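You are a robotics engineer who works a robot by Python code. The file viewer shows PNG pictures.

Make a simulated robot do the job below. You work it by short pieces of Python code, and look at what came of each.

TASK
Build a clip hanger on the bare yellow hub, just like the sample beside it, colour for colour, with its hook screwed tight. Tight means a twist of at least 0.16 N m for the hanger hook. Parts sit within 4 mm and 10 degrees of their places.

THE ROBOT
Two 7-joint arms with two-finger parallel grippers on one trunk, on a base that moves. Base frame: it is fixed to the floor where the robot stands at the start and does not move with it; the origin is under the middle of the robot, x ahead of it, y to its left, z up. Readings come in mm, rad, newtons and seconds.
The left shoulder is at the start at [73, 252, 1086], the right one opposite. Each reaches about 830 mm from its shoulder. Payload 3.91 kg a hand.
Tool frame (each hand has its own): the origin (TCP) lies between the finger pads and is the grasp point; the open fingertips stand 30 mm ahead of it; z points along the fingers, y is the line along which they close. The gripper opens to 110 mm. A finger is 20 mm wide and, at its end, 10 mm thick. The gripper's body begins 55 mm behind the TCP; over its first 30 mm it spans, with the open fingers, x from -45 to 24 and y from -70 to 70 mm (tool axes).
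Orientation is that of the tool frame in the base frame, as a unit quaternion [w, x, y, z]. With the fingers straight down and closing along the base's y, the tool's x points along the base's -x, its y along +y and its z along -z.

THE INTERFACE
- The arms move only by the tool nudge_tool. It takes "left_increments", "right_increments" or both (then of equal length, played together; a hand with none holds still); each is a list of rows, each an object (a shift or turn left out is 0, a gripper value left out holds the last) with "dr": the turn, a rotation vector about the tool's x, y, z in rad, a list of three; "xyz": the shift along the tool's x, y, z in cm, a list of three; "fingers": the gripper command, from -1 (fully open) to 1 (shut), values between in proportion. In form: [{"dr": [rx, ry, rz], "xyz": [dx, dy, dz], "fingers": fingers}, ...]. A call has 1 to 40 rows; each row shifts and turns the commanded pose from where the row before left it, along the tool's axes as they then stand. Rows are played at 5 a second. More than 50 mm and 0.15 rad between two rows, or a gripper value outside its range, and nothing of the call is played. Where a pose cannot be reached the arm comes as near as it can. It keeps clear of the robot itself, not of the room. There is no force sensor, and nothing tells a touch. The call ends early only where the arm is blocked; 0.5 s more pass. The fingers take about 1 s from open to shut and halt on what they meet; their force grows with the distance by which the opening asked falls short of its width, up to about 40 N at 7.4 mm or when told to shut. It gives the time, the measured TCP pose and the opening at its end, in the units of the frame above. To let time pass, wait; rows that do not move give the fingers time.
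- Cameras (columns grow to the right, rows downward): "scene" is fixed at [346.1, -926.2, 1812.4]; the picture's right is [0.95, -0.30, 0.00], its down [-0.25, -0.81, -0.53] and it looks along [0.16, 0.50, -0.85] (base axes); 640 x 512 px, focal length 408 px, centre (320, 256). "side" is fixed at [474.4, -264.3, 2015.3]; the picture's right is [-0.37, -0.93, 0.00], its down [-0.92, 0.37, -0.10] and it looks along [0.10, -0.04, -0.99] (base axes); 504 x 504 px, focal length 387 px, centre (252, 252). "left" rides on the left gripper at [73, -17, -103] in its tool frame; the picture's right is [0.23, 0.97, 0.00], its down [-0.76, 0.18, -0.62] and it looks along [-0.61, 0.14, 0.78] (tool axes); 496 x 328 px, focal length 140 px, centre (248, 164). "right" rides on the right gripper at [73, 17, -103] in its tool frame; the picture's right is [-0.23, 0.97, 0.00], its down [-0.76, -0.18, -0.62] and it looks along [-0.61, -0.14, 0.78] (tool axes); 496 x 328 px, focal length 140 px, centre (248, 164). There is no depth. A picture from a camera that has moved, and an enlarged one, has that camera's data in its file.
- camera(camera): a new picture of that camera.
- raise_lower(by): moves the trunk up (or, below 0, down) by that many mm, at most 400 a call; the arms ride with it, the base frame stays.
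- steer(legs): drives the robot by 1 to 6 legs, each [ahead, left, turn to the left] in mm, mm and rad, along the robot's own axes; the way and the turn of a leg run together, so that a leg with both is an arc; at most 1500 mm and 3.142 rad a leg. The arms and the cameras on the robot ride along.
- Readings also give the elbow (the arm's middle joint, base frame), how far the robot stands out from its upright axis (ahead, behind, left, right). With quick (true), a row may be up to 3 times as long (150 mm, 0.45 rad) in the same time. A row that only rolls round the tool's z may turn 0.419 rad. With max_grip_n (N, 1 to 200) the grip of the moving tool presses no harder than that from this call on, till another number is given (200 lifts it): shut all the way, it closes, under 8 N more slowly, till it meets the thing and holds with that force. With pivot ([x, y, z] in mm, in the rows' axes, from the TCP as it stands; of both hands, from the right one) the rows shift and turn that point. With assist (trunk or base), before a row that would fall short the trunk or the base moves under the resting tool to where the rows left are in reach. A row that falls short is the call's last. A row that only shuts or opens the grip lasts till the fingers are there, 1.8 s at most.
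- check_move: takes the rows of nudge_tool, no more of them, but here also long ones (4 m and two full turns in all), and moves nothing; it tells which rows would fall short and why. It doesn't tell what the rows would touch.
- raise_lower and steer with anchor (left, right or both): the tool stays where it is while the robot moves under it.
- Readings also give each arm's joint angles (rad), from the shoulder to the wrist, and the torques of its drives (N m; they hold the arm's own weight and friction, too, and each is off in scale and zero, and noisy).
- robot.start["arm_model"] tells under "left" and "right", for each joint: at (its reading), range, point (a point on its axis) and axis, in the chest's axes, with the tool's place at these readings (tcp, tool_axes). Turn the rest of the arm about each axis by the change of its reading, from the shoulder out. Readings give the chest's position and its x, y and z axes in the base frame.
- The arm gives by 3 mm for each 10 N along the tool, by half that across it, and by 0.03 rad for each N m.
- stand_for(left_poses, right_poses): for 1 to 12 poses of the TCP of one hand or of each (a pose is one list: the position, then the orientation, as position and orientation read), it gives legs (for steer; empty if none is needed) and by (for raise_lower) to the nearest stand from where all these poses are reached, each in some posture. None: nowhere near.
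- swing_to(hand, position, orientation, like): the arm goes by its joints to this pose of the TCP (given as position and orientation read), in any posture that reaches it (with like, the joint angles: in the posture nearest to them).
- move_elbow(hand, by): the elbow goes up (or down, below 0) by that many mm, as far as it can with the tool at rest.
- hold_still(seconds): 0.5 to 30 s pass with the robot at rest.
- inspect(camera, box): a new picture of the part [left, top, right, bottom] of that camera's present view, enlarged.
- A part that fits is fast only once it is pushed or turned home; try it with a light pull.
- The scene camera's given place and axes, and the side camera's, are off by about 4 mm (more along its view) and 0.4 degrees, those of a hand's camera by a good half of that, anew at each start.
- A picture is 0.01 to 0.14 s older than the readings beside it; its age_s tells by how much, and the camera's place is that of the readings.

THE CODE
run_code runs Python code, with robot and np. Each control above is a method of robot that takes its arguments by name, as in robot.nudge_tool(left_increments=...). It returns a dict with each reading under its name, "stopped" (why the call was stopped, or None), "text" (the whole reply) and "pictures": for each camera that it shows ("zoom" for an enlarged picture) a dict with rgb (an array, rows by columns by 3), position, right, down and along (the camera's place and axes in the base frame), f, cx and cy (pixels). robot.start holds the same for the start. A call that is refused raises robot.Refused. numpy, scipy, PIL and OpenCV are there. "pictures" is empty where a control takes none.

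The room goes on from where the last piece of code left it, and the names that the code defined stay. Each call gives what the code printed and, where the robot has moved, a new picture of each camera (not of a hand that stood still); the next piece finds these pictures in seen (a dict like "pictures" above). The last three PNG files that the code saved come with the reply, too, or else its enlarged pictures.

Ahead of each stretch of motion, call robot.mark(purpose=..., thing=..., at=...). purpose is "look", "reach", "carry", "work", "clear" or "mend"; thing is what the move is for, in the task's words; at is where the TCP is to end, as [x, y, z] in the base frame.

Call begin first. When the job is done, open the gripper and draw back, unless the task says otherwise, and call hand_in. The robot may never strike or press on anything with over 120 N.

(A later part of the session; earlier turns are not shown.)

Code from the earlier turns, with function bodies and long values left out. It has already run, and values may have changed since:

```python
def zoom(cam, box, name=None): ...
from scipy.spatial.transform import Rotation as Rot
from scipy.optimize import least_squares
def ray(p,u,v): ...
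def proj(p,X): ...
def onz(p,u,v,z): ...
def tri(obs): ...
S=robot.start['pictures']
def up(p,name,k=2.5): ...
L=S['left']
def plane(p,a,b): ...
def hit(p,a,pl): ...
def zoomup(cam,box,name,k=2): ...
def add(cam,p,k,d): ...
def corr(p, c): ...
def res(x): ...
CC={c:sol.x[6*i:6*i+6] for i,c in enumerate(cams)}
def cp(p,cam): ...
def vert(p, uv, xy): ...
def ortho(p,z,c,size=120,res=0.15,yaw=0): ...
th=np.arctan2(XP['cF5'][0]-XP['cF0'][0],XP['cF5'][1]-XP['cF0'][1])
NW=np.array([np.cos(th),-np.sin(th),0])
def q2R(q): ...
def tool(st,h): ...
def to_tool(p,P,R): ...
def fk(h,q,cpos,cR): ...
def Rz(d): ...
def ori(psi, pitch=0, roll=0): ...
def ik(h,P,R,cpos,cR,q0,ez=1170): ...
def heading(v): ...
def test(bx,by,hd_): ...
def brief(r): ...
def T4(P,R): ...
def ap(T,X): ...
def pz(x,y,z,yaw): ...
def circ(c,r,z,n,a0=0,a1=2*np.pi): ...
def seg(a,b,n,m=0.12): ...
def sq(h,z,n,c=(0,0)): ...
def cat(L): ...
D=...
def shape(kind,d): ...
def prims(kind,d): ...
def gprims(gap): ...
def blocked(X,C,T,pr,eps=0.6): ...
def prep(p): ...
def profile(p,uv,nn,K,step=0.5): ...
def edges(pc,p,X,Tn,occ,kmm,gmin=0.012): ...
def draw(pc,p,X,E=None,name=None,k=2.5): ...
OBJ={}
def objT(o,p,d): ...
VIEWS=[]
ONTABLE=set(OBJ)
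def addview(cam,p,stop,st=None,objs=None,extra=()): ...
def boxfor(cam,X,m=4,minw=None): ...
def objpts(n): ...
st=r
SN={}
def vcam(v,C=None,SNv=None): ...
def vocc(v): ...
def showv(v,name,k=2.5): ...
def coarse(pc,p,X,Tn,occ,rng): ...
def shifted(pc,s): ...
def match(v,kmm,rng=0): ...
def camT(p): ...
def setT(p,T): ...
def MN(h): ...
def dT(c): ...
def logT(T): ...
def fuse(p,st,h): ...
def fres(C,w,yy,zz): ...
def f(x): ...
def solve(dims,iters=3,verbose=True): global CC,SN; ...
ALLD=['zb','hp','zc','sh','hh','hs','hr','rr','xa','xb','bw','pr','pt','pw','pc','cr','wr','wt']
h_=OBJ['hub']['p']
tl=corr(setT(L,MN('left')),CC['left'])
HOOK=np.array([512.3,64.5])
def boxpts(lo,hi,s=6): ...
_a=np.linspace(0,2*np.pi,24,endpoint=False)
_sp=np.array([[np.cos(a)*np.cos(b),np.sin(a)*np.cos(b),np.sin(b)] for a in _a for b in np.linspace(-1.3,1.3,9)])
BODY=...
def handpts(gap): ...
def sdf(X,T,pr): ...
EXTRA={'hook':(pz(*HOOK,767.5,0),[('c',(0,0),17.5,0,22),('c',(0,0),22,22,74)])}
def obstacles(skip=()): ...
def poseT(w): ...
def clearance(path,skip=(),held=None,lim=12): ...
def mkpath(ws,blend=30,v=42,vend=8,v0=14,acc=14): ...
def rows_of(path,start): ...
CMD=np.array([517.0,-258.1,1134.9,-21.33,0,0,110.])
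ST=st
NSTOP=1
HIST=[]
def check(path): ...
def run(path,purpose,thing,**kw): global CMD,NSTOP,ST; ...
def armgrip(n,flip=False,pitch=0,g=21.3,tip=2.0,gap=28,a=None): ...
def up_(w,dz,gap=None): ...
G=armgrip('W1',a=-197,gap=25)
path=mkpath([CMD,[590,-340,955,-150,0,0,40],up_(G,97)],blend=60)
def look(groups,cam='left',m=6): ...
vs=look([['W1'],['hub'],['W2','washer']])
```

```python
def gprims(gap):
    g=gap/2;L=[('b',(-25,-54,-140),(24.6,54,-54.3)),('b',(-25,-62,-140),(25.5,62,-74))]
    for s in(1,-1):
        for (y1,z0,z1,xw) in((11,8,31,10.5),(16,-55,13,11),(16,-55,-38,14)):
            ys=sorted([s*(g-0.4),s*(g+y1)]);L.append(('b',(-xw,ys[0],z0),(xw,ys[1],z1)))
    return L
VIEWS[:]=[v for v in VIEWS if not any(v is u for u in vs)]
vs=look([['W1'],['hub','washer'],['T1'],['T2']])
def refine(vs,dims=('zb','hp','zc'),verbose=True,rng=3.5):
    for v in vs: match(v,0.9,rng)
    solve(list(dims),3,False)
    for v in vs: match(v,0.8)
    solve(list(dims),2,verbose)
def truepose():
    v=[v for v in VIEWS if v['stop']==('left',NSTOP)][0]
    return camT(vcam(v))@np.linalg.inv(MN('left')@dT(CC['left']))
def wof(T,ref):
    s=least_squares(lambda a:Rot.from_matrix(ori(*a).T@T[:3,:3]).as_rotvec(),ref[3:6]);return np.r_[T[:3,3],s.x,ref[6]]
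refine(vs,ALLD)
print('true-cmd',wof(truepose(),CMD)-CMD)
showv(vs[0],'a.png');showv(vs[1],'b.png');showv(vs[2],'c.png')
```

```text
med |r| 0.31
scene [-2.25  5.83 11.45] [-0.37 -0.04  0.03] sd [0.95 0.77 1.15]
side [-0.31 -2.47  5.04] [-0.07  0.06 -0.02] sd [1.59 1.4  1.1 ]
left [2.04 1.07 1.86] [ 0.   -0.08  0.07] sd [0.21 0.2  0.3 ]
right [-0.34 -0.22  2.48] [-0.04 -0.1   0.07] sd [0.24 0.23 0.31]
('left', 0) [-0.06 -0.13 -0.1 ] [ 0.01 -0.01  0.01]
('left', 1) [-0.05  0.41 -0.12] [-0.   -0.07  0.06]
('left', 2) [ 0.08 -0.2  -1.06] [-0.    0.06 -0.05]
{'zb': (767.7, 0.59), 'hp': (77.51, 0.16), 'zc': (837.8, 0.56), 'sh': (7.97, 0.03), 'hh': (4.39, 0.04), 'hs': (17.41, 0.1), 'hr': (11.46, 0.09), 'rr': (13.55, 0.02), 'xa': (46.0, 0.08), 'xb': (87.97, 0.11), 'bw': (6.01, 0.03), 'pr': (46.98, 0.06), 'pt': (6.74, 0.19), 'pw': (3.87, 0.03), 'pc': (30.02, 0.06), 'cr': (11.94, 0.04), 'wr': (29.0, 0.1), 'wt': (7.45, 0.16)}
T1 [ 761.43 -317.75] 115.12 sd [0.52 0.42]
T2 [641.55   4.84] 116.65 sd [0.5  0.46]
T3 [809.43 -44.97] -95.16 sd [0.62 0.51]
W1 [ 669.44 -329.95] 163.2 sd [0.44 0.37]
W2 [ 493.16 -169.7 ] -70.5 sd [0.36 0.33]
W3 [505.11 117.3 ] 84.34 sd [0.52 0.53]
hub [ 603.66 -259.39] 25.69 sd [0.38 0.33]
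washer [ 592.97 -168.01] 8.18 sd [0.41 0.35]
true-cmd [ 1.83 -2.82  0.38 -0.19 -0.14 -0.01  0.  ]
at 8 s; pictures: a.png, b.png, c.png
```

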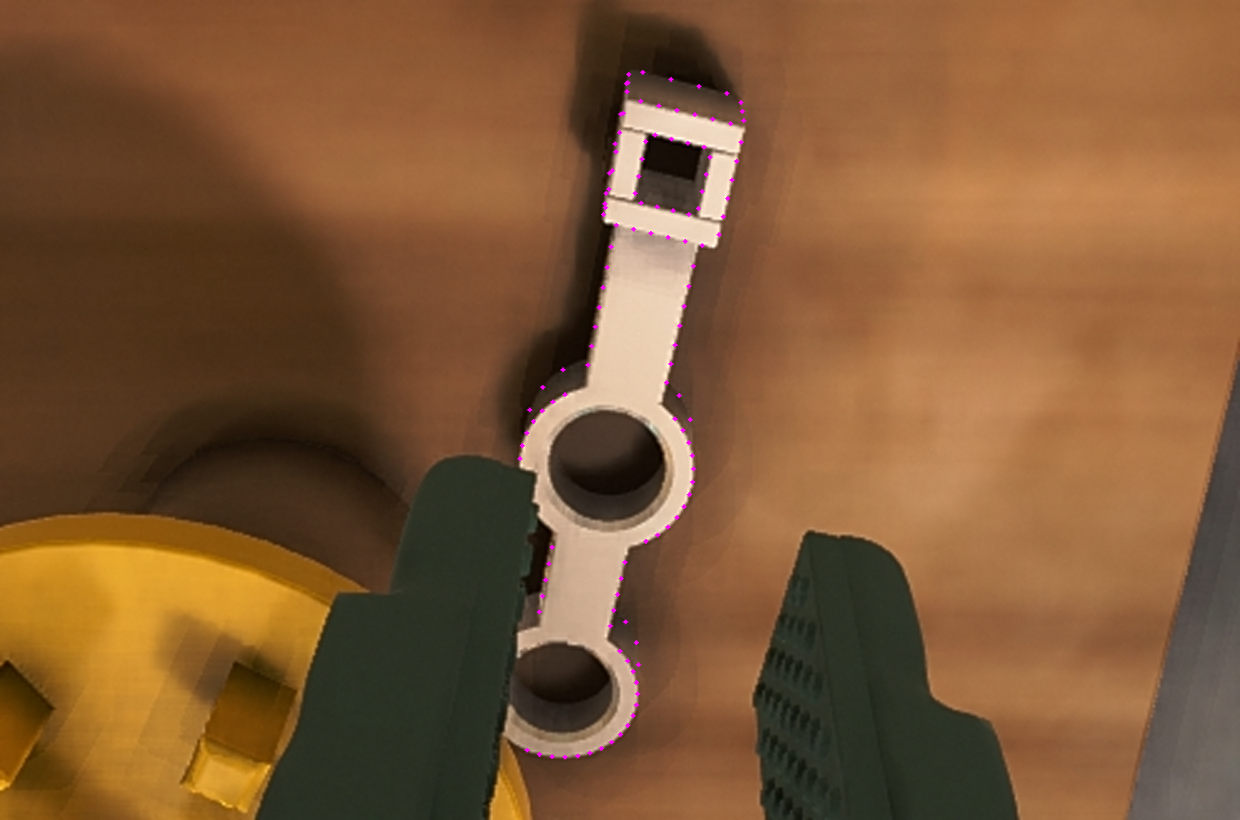

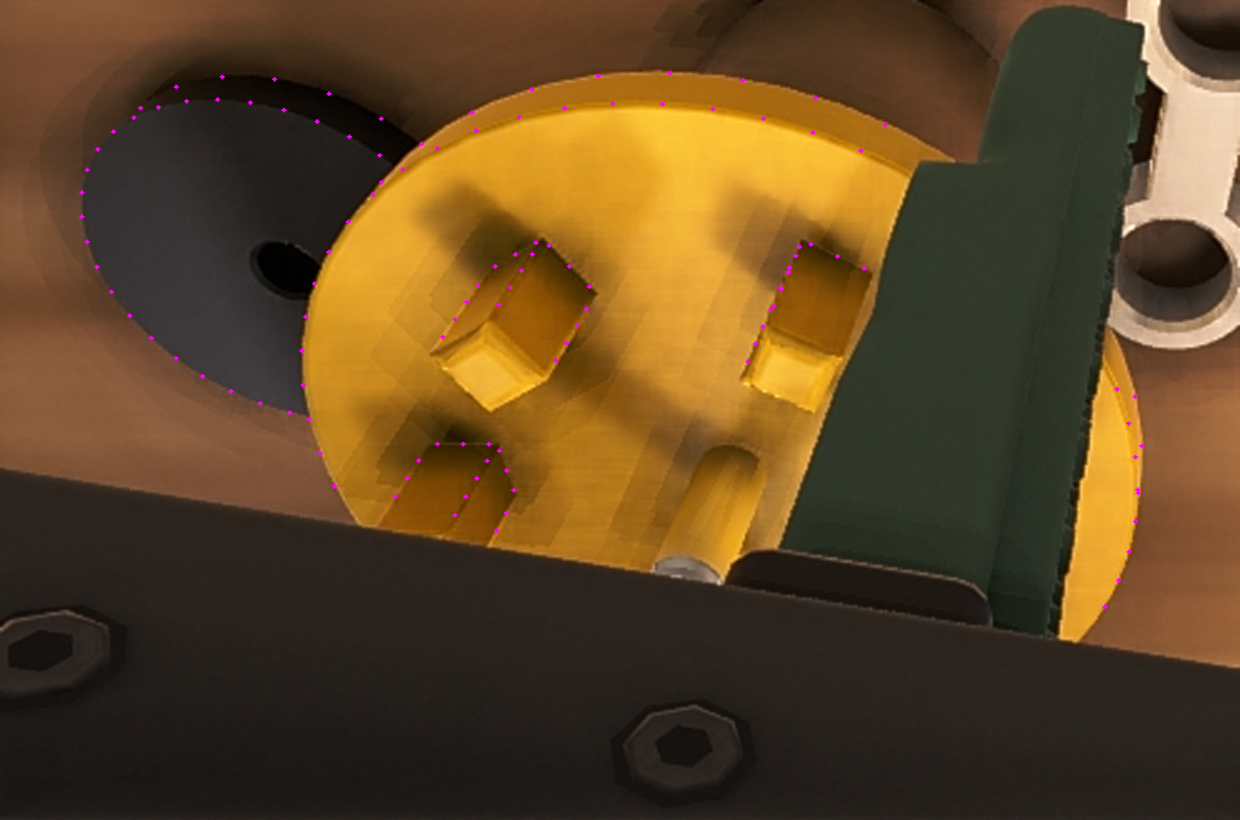

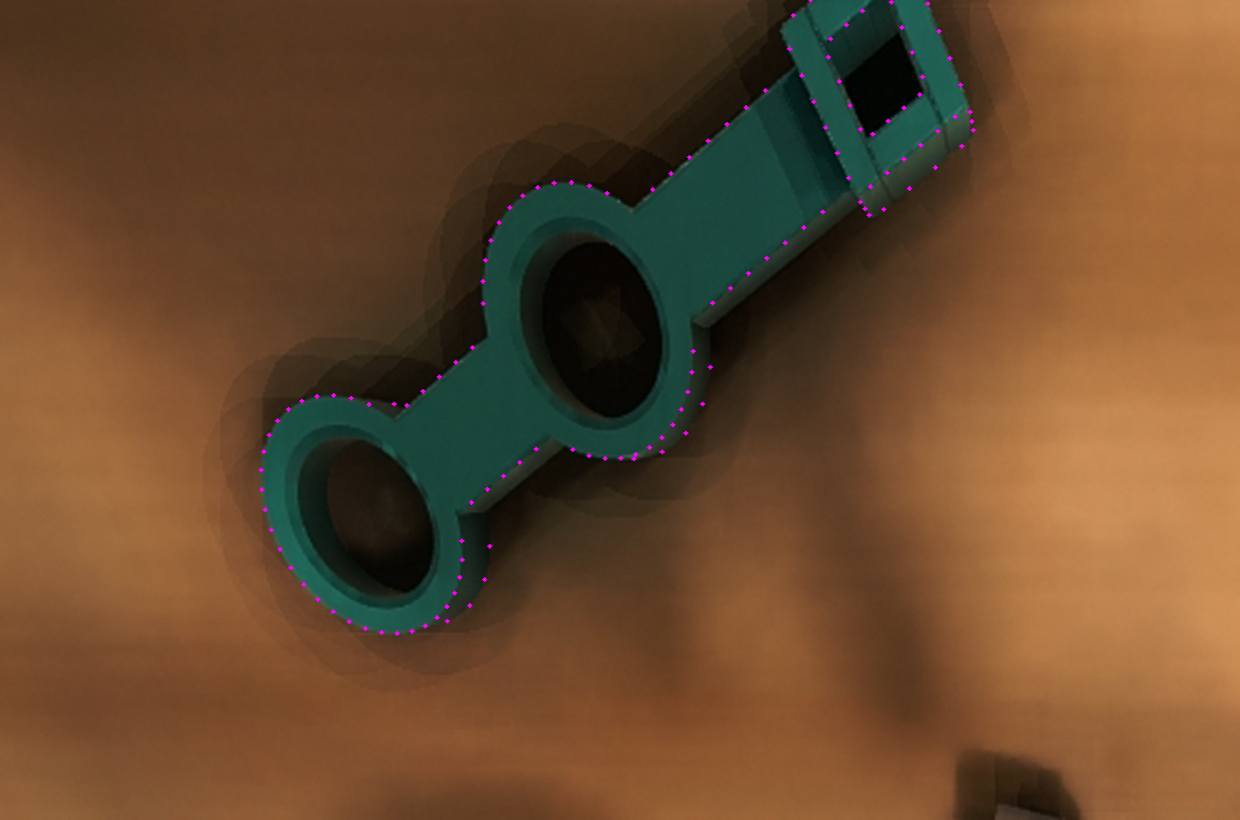

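```python
CMD=wof(truepose(),CMD)
G=armgrip('W1',a=-197,gap=25,g=21.0)
path=mkpath([CMD,up_(G,75),G],blend=15,v=30,vend=4,acc=9)
clearance(path,skip=['W1'])
r=run(path,'reach','white arm')
vs=look([['W1'],['T1']]);refine(vs,verbose=False)
print('true-cmd',wof(truepose(),CMD)-CMD,D['zb'],SN[('left',NSTOP)])
showv(vs[0],'a.png')
```

```text
clearance (of 6 rows): {'fing-board': (2.0, 5), 'body-hub': (4.9, 4), 'fing-hub': (5.8, 5)}
[3] t=10.2 stop=None err(world) [-2.14  0.08  0.6 ] deg [0. 0. 0.] gap 25.3 J [ 1.94  0.46 -1.6   1.5   1.43 -1.46 -2.  ] tq [18.8  -1.38  6.73  0.38  0.01  0.    0.09]
true-cmd [-0.31  0.1  -0.02 -0.09 -0.07  0.01  0.  ] 767.9075504202136 [ 0.13 -0.8  -0.16  0.   -0.    0.  ]
at 10 s; pictures: scene, left, side, a.png
```

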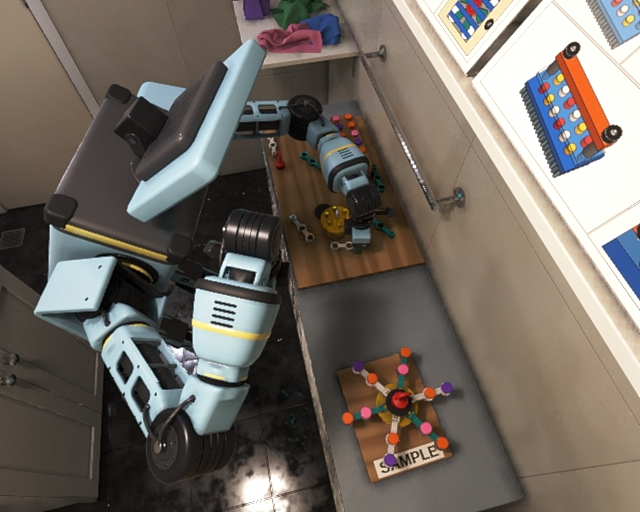

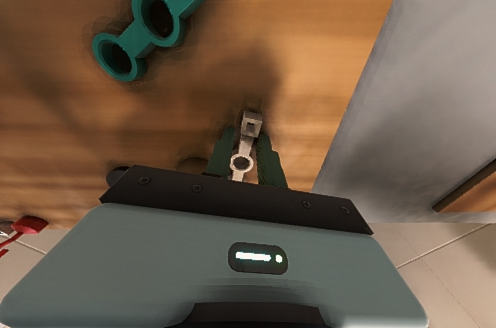

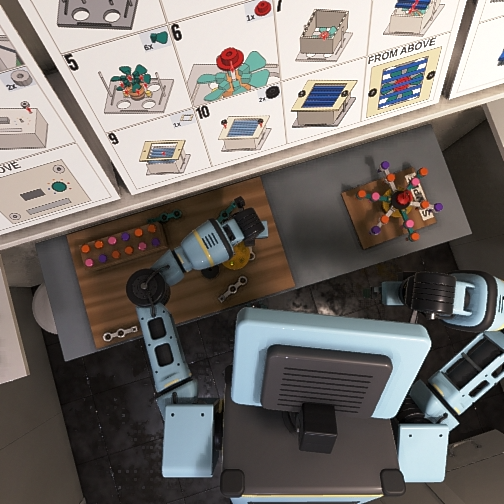

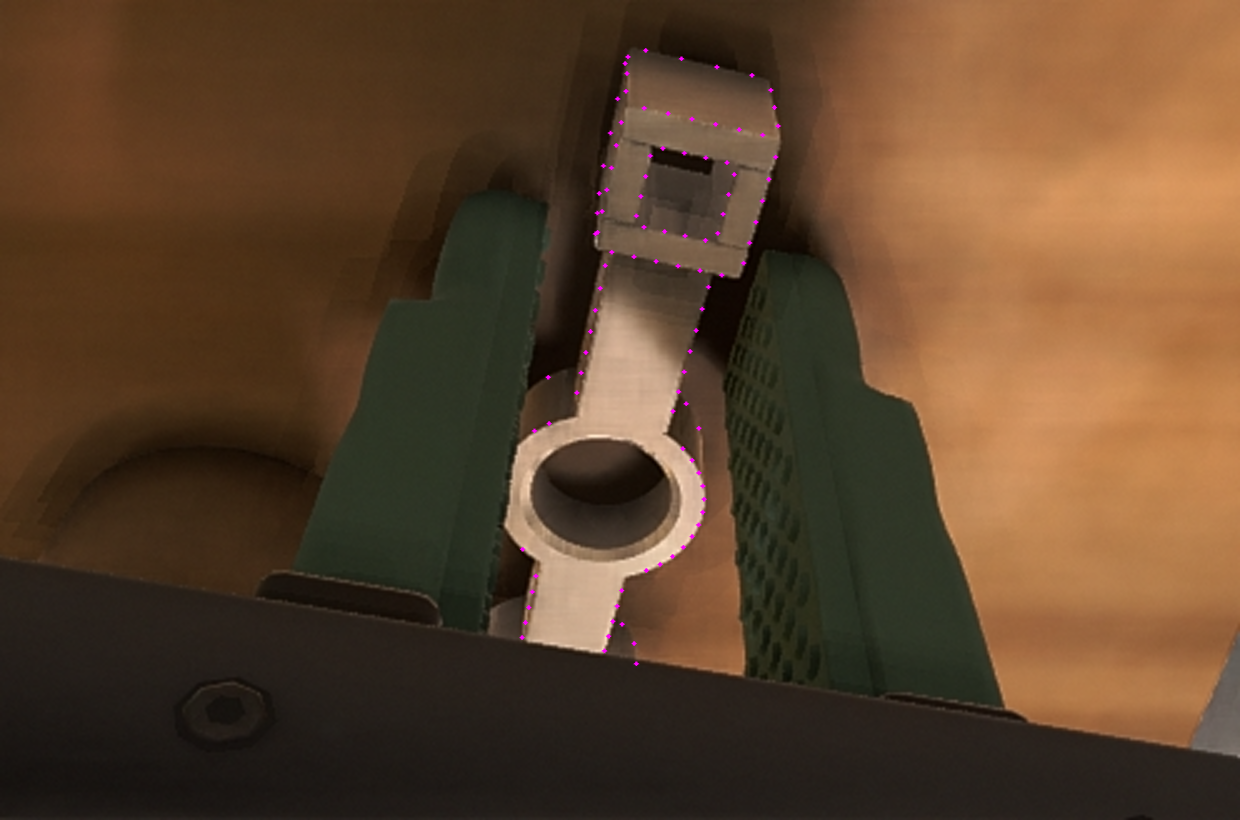

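```python
def heldpts(kind,Th):
    P=[]
    for p in prims(kind,D):
        if p[0]=='b': P.append(boxpts(p[1],p[2],5))
        else: P+=[circ(p[1],p[2],z,24)[0] for z in np.linspace(p[3],p[4],3)]
    return ap(Th,np.vstack(P))
def shut(thing,gap=0,**kw):
    w=CMD.copy();w[6]=gap;return run(np.array([w]),'reach',thing,**kw)
def pegT(k,dz=0):
    h=OBJ['hub']['p'];a=h[2]+k*np.pi/3;return pz(h[0]+D['pc']*np.cos(a),h[1]+D['pc']*np.sin(a),D['zb']+D['hp']+dz,a)
TH=np.linalg.inv(truepose())@objT(OBJ['W1'],OBJ['W1']['p'],D);print(logT(TH))
ONTABLE.discard('W1')
H=wof(pegT(3,21)@np.linalg.inv(TH),np.r_[0,0,0,-154,0,0,0]);print(H)
c0=CMD.copy();c0[6]=0
out=np.array([-5,-22,0,0,0,0,0.])
path=mkpath([c0,up_(c0,12),up_(c0+out,45),up_(c0+out,112),up_(H,12),H],blend=[10,15,30,12],v=36,vend=5,acc=11)
clearance(path,held=heldpts('arm',TH))
```

```text
[21.01  0.01 31.8   0.    3.14 -0.  ]
[ 557.36 -281.45  898.17 -154.39   -0.07    0.01    0.  ]
clearance (of 12 rows): {'held-hub': (5.0, 11), 'body-hub': (8.3, 0), 'fing-hub': (10.1, 11)}
at 10 s; pictures: none, as the robot has not moved
```

```python
_cl=clearance
def dense(path,k=3):
    P=np.vstack([CMD,path]);t=np.arange(1,(len(P)-1)*k+1)/k
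    return np.stack([np.interp(t,np.arange(len(P)),P[:,j]) for j in range(7)],1)
def clearance(path,skip=(),held=None,lim=12,gap=None):
    P=dense(path)
    if gap is not None: P[:,6]=gap
    _cl(P,skip,held,lim)
clearance(path,held=heldpts('arm',TH),gap=12)
r=shut('white arm')
assert 8<r['left_finger_gap']<13.5
r=run(path,'carry','white arm')
def toolcam(p): return corr(setT(p,MN('left')),CC['left'])
def fitheld(kind,T0,ps,prior=(1,.6,1,.02,.02,.02),shp=None,pr=None,extra=(),rng=2.0):
    X,Tn=shp if shp is not None else shape(kind,D);pr=pr if pr is not None else prims(kind,D);x=np.zeros(6);G_=(np.eye(4),gprims(ST['left_finger_gap']+1))
    for it,k in enumerate((1.0,1.0,0.7,0.6)):
        T=T0@dT(x);M=[]
        for p in ps:
            pc=toolcam(p);occ=[G_,(T,pr)]+list(extra);Xw=ap(T,X);Tw=Tn@T[:3,:3].T
            q=shifted(pc,coarse(pc,p,Xw,Tw,occ,rng)) if it==0 and rng else pc
            e=edges(q,p,Xw,Tw,occ,k)
            if e is not None: M.append((pc,)+e)
        def f(x):
            T=T0@dT(x);return np.concatenate([((proj(pc,ap(T,X[i]))-uv)*nn).sum(1)/np.hypot(.5,.12*s_) for pc,i,uv,nn,s_ in M])
        for _ in range(4):
            r0=f(x);J=np.stack([(f(x+1e-4*e)-r0)/1e-4 for e in np.eye(6)],1);w=.3/(1+(r0/1.5)**2)
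            Hs=J.T@(J*w[:,None])+np.diag(1/np.array(prior)**2);x=x-np.linalg.solve(Hs,J.T@(w*r0)+x/np.array(prior)**2)
    print('held shift',x[:3],'deg',np.degrees(x[3:]),'sd',np.sqrt(np.diag(np.linalg.inv(Hs)))*[1,1,1,57.3,57.3,57.3],'n',len(r0),'med',np.median(np.abs(r0)).round(2))
    return T0@dT(x)
def heldzoom(X,m=6):
    uv=proj(toolcam(S['left']),X);lo=uv.min(0)-m;hi=uv.max(0)+m;c=(lo+hi)/2;w=max(hi[0]-lo[0],(hi[1]-lo[1])*496/328,83);h=w*328/496
    return zoom('left',[int(round(x)) for x in(c[0]-w/2,c[1]-h/2,c[0]+w/2,c[1]+h/2)])
def showheld(p,kind,T,name,shp=None,pr=None):
    X=ap(T,(shp if shp is not None else shape(kind,D))[0]);pc=toolcam(p);ok=~blocked(X,pc['position'],np.eye(4),gprims(ST['left_finger_gap']+1))&~blocked(X,pc['position'],T,pr if pr is not None else prims(kind,D))
    draw(pc,p,X[ok],name=name)
ph=heldzoom(ap(TH,np.array([[-8,-8,0],[60,8,12.]])))
TH=fitheld('arm',TH,[ph]);showheld(ph,'arm',TH,'a.png')
def lookheld(groups,kind='arm',pr=None):
    vs=look(groups)
    for v in vs: v['extra'].append((T4(*tool(ST,'left'))@TH,[(p[0],tuple(np.array(p[1])-1.5),tuple(np.array(p[2])+1.5)) if p[0]=='b' else ('c',p[1],p[2]+1.5,p[3]-1,p[4]+1) for p in (pr if pr is not None else prims(kind,D))]))
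    refine(vs,verbose=False);print('true-cmd',wof(truepose(),CMD)-CMD,'zb',round(D['zb'],2),'hub',OBJ['hub']['p'][:2],'med',[np.median(np.abs(v['r'])).round(2) if len(v['r']) else None for v in vs]);return vs
vs=lookheld([['hub']]);showv(vs[0],'b.png')
def rel(A,B):
    e=logT(np.linalg.inv(A)@B);return np.r_[e[:3],np.degrees(e[3:])]
print('socket in peg frame',rel(pegT(3),truepose()@TH))
```

```text
clearance (of 36 rows): {'held-board': (4.5, 0), 'held-hub': (5.0, 35), 'body-hub': (5.4, 0), 'fing-board': (6.3, 0), 'fing-hub': (9.3, 0)}
[4] t=10.7 stop=None err(world) [-2.24  0.08  0.7 ] deg [0. 0. 0.] gap 10.8 J [ 1.94  0.46 -1.6   1.5   1.43 -1.46 -2.  ] tq [19.08 -0.16  7.21  0.92  0.02 -0.02  0.07]
[5] t=13.5 stop=None err(world) [-2.56  2.25  0.93] deg [-0.07  0.17 -0.18] gap 10.8 J [ 2.08  0.62 -1.52  1.98  1.57 -1.61 -0.96] tq [16.44 -1.15  7.06  0.22  0.05 -0.2   0.06]
held shift [ 0.01 -0.1   0.01] deg [-0.15  0.2   0.13] sd [0.24 0.12 0.47 0.45 0.31 0.18] n 63 med 0.34
true-cmd [-1.49  1.84  1.   -0.16  0.15  0.01  0.  ] zb 767.89 hub [ 603.3  -259.28] med [np.float64(0.32)]
socket in peg frame [ 0.57 -2.27 21.98 -0.16  0.06 -0.05]
at 14 s; pictures: scene, left, side, a.png, b.png
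```

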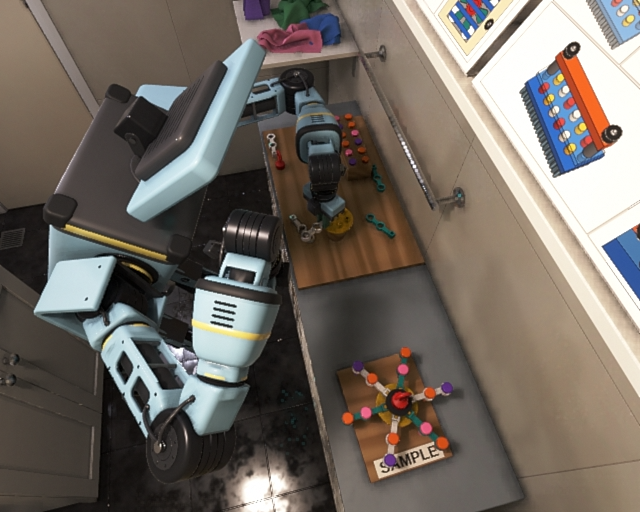

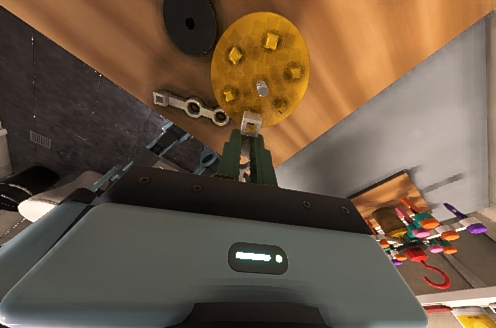

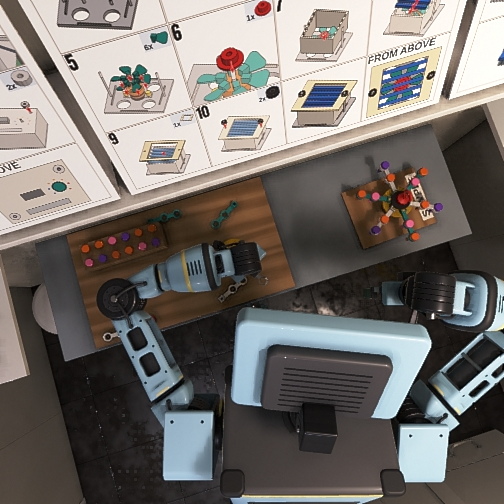

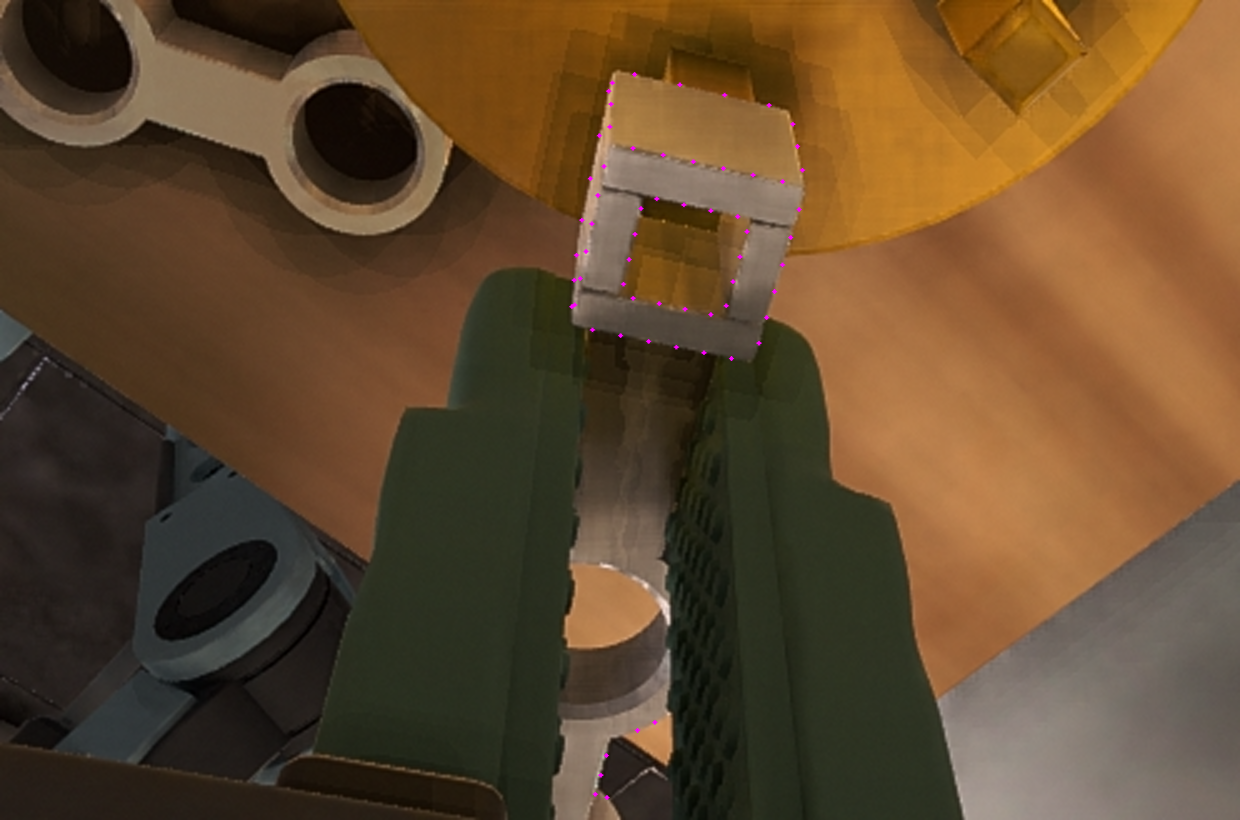

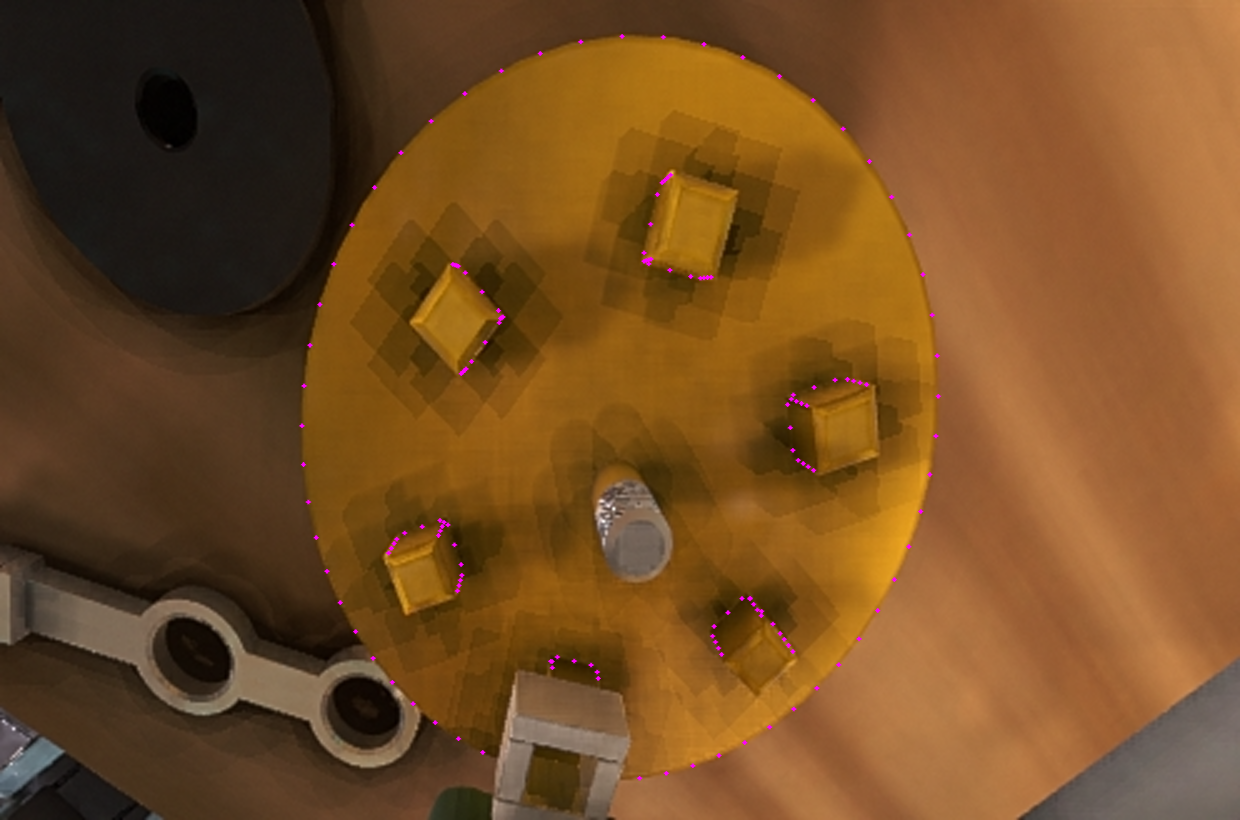

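```python
CMD=wof(truepose(),CMD)
def at(T,gap=None):
    w=wof(T@np.linalg.inv(TH),CMD)
    if gap is not None: w[6]=gap
    return w
path=np.array([at(pegT(3,z)) for z in(19.5,18,15,12,9,6)])
r=run(path,'carry','white arm onto its peg')
def status(k,name='a.png'):
    global TH
    ph=heldzoom(ap(TH,np.array([[-8,-8,0],[60,8,12.]])));TH=fitheld('arm',TH,[ph],prior=(1,.6,1,.03,.03,.03));showheld(ph,'arm',TH,name)
    vs=lookheld([['hub']]);print('socket in peg frame',rel(pegT(k),truepose()@TH));return vs
vs=status(3)
zz=zoomup('right',boxfor('right',objpts('hub'),10),'b.png')
```

```text
[6] t=15.2 stop=None err(world) [-1.48 -0.77  0.58] deg [ 0.04  0.02 -0.06] gap 10.8 J [ 2.05  0.62 -1.54  1.97  1.53 -1.59 -0.96] tq [15.77  0.04  7.11  0.56  0.    0.03  0.  ]
held shift [0.01 0.03 0.02] deg [-0.13  0.01 -0.17] sd [0.24 0.12 0.47 0.47 0.31 0.19] n 63 med 0.36
true-cmd [ 0.15 -0.34 -0.19 -0.08 -0.06  0.07  0.  ] zb 767.95 hub [ 603.18 -259.33] med [np.float64(0.6)]
socket in peg frame [-0.15  0.37  5.79 -0.2   0.07 -0.31]
at 15 s; pictures: scene, left, side, a.png, b.png
```

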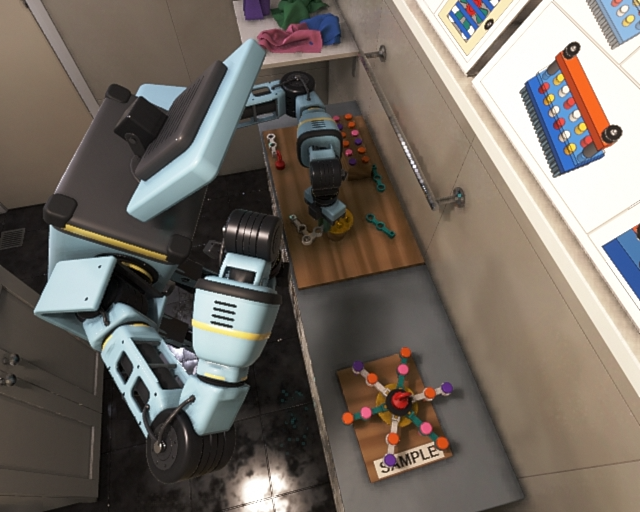

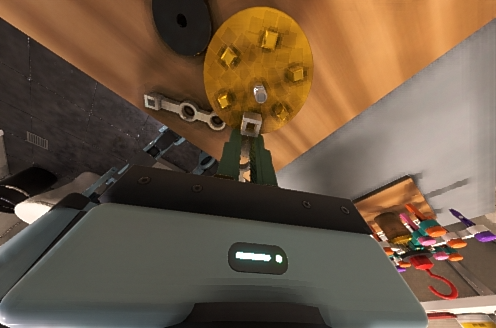

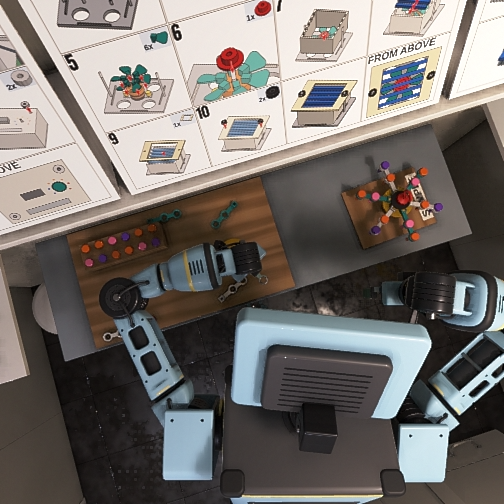

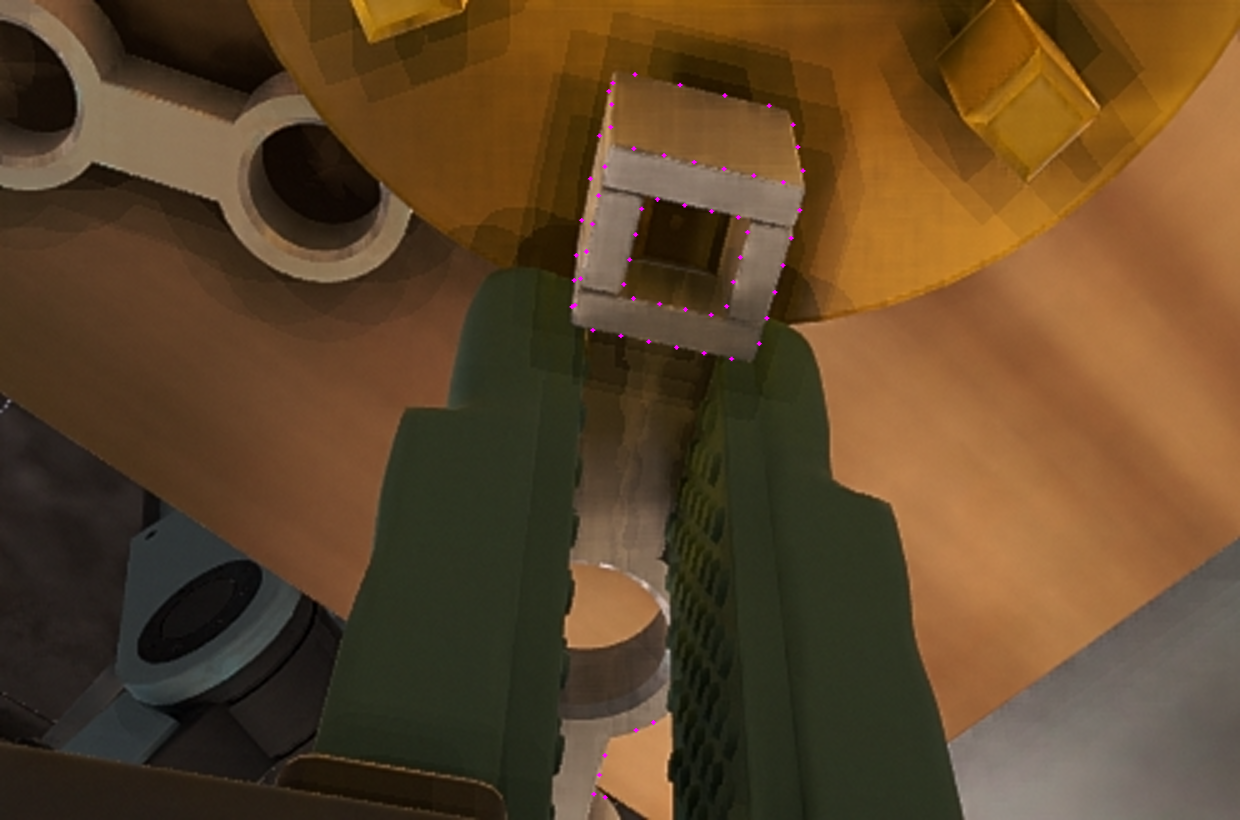

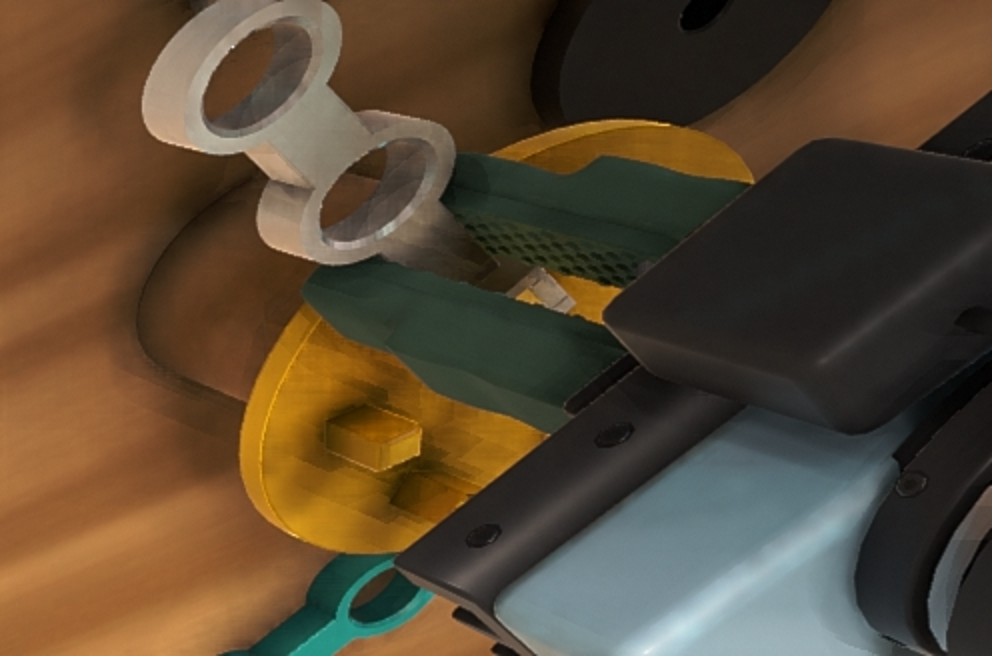

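```python
c=CMD.copy()
path=np.array([up_(c,z) for z in(-3,-5.5,-7.5,-9,-10.3)])
r=run(path,'work','press the white arm home')
vs=status(3);showv(vs[0],'b.png')
```

```text
[7] t=16.3 stop=None err(world) [-0.28 -0.17  5.78] deg [ 0.31 -0.62  0.16] gap 10.8 J [ 2.05  0.61 -1.55  1.97  1.51 -1.58 -0.96] tq [12.15 -2.81  4.48 -0.08  0.23  0.65  0.04]
held shift [ 0.12  0.01 -0.21] deg [-0.41 -0.09  0.04] sd [0.25 0.13 0.48 0.48 0.32 0.18] n 63 med 0.39
true-cmd [-0.02 -0.46  4.69  0.11 -0.67  0.04  0.  ] zb 768.0 hub [ 603.15 -259.36] med [np.float64(0.46)]
socket in peg frame [-0.2   0.33  0.33 -0.58  0.59 -0.11]
at 16 s; pictures: scene, left, side, a.png, b.png
```

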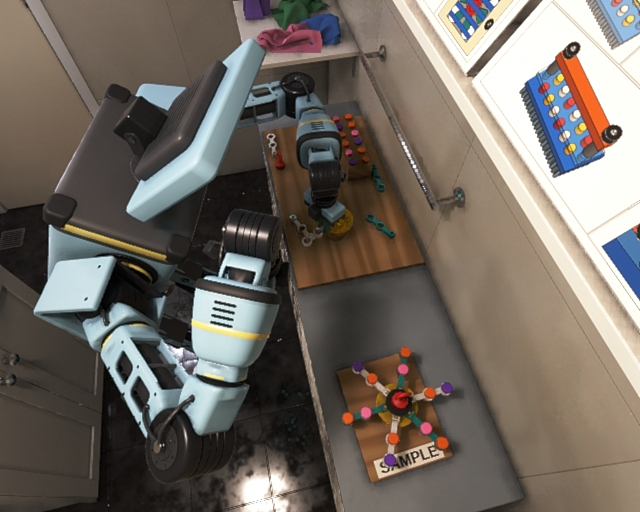

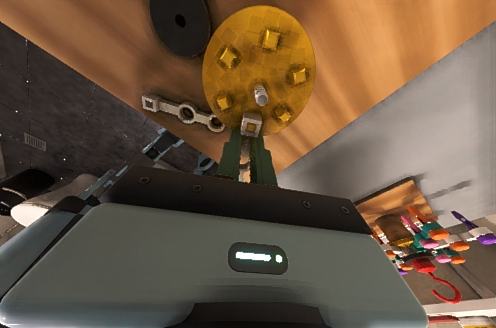

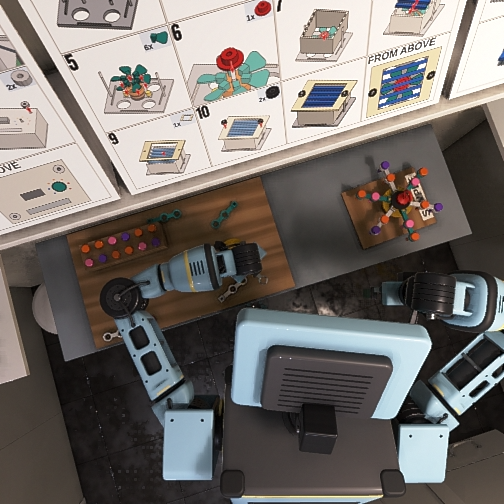

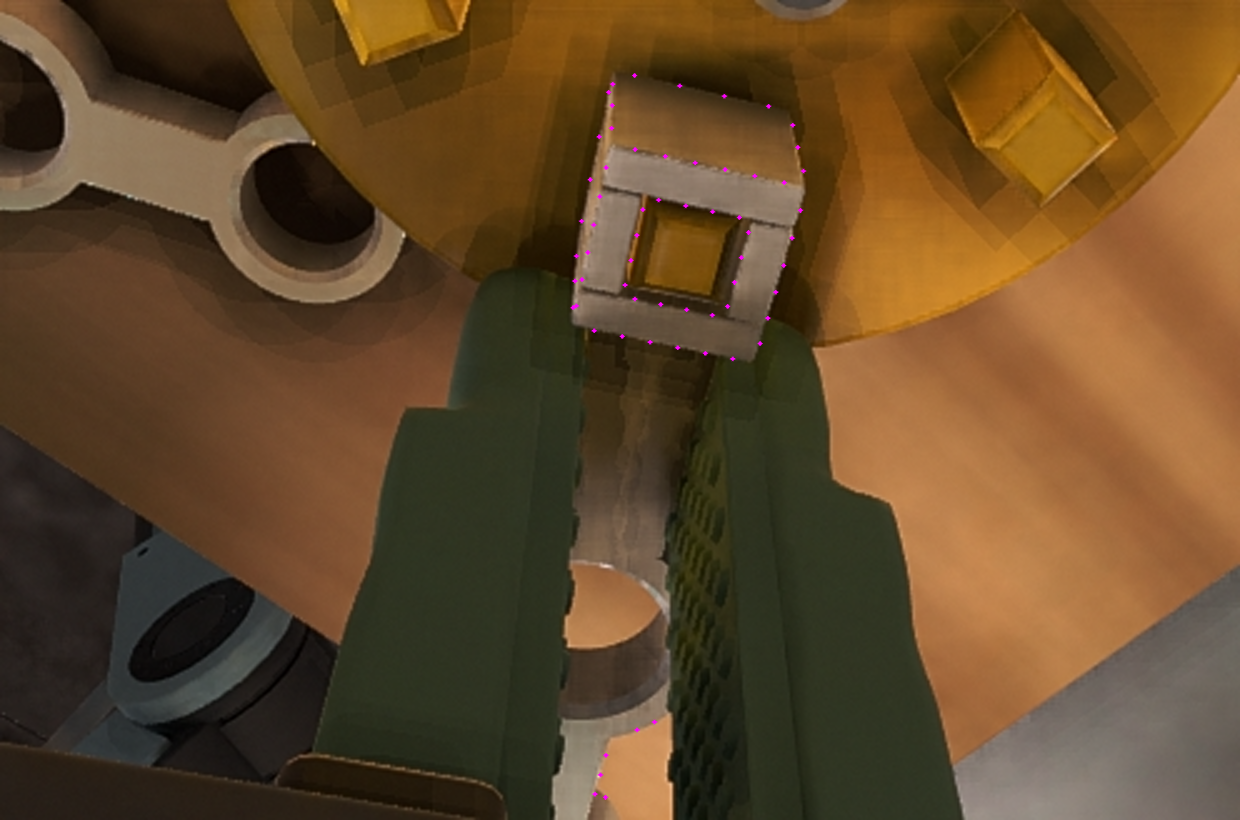

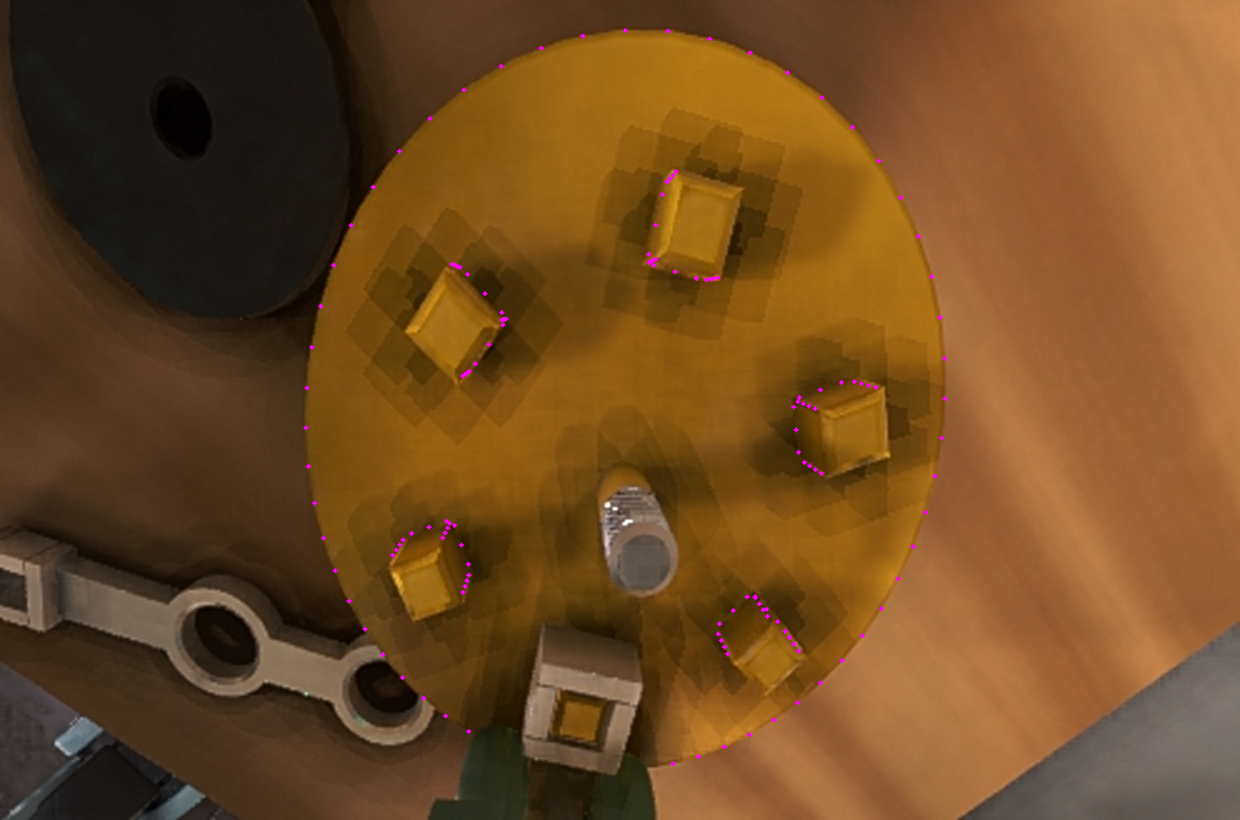

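```python
c=CMD.copy()
r=run(np.array([up_(c,z) for z in(3,5,6.1)]),'work','light pull on the white arm')
vs=status(3)
```

```text
[8] t=17.2 stop=None err(world) [ 0.02 -1.27 -0.12] deg [-0.07 -0.    0.05] gap 10.8 J [ 2.05  0.62 -1.54  1.98  1.52 -1.58 -0.96] tq [17.05  0.02  7.29  0.28  0.1  -0.12  0.  ]
held shift [ 0.01 -0.01 -0.  ] deg [ 0.12 -0.   -0.1 ] sd [0.25 0.13 0.48 0.49 0.32 0.18] n 63 med 0.39
true-cmd [-0.21 -0.12 -0.51  0.05  0.01  0.03  0.  ] zb 767.96 hub [ 603.18 -259.41] med [np.float64(0.48)]
socket in peg frame [ 0.22 -0.12  1.02 -0.45 -0.09 -0.31]
at 17 s; pictures: scene, side, a.png
```

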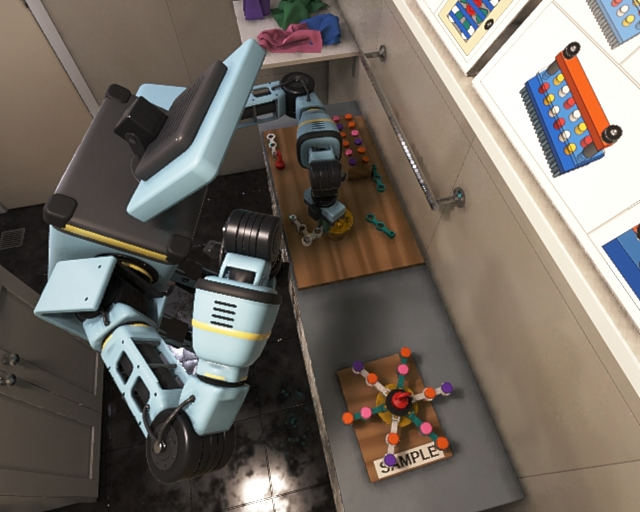

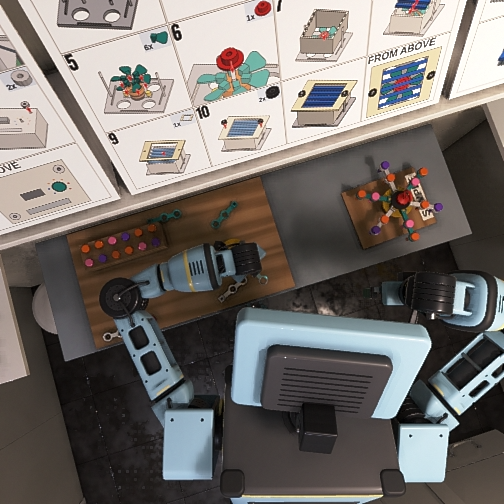

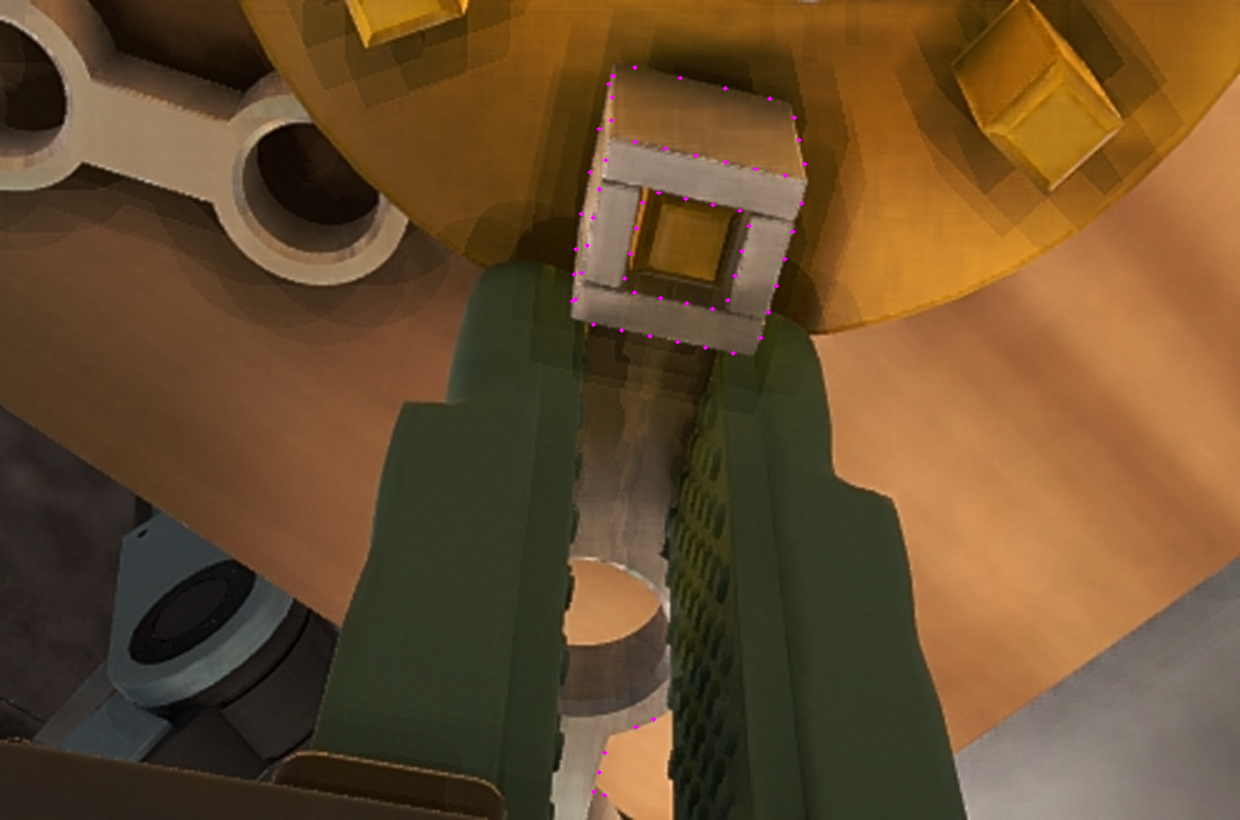

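```python
c=CMD.copy()
r=run(np.array([up_(c,z) for z in(0.8,1.5)]),'work','light pull on the white arm')
vs=status(3)
```

```text
[9] t=18.0 stop=None err(world) [-1.58 -0.77  0.38] deg [-0.07 -0.    0.05] gap 10.8 J [ 2.05  0.62 -1.54  1.98  1.52 -1.59 -0.96] tq [16.56 -0.48  7.21  0.32  0.08 -0.12  0.1 ]
held shift [-0.15 -0.03  0.15] deg [0.14 0.23 0.07] sd [0.24 0.13 0.48 0.48 0.32 0.19] n 63 med 0.41
true-cmd [-0.24 -0.22  0.23  0.02 -0.07 -0.03  0.  ] zb 767.92 hub [ 603.13 -259.48] med [np.float64(0.48)]
socket in peg frame [ 0.02 -0.1   3.47 -0.25  0.21 -0.32]
at 18 s; pictures: scene, side, a.png
```

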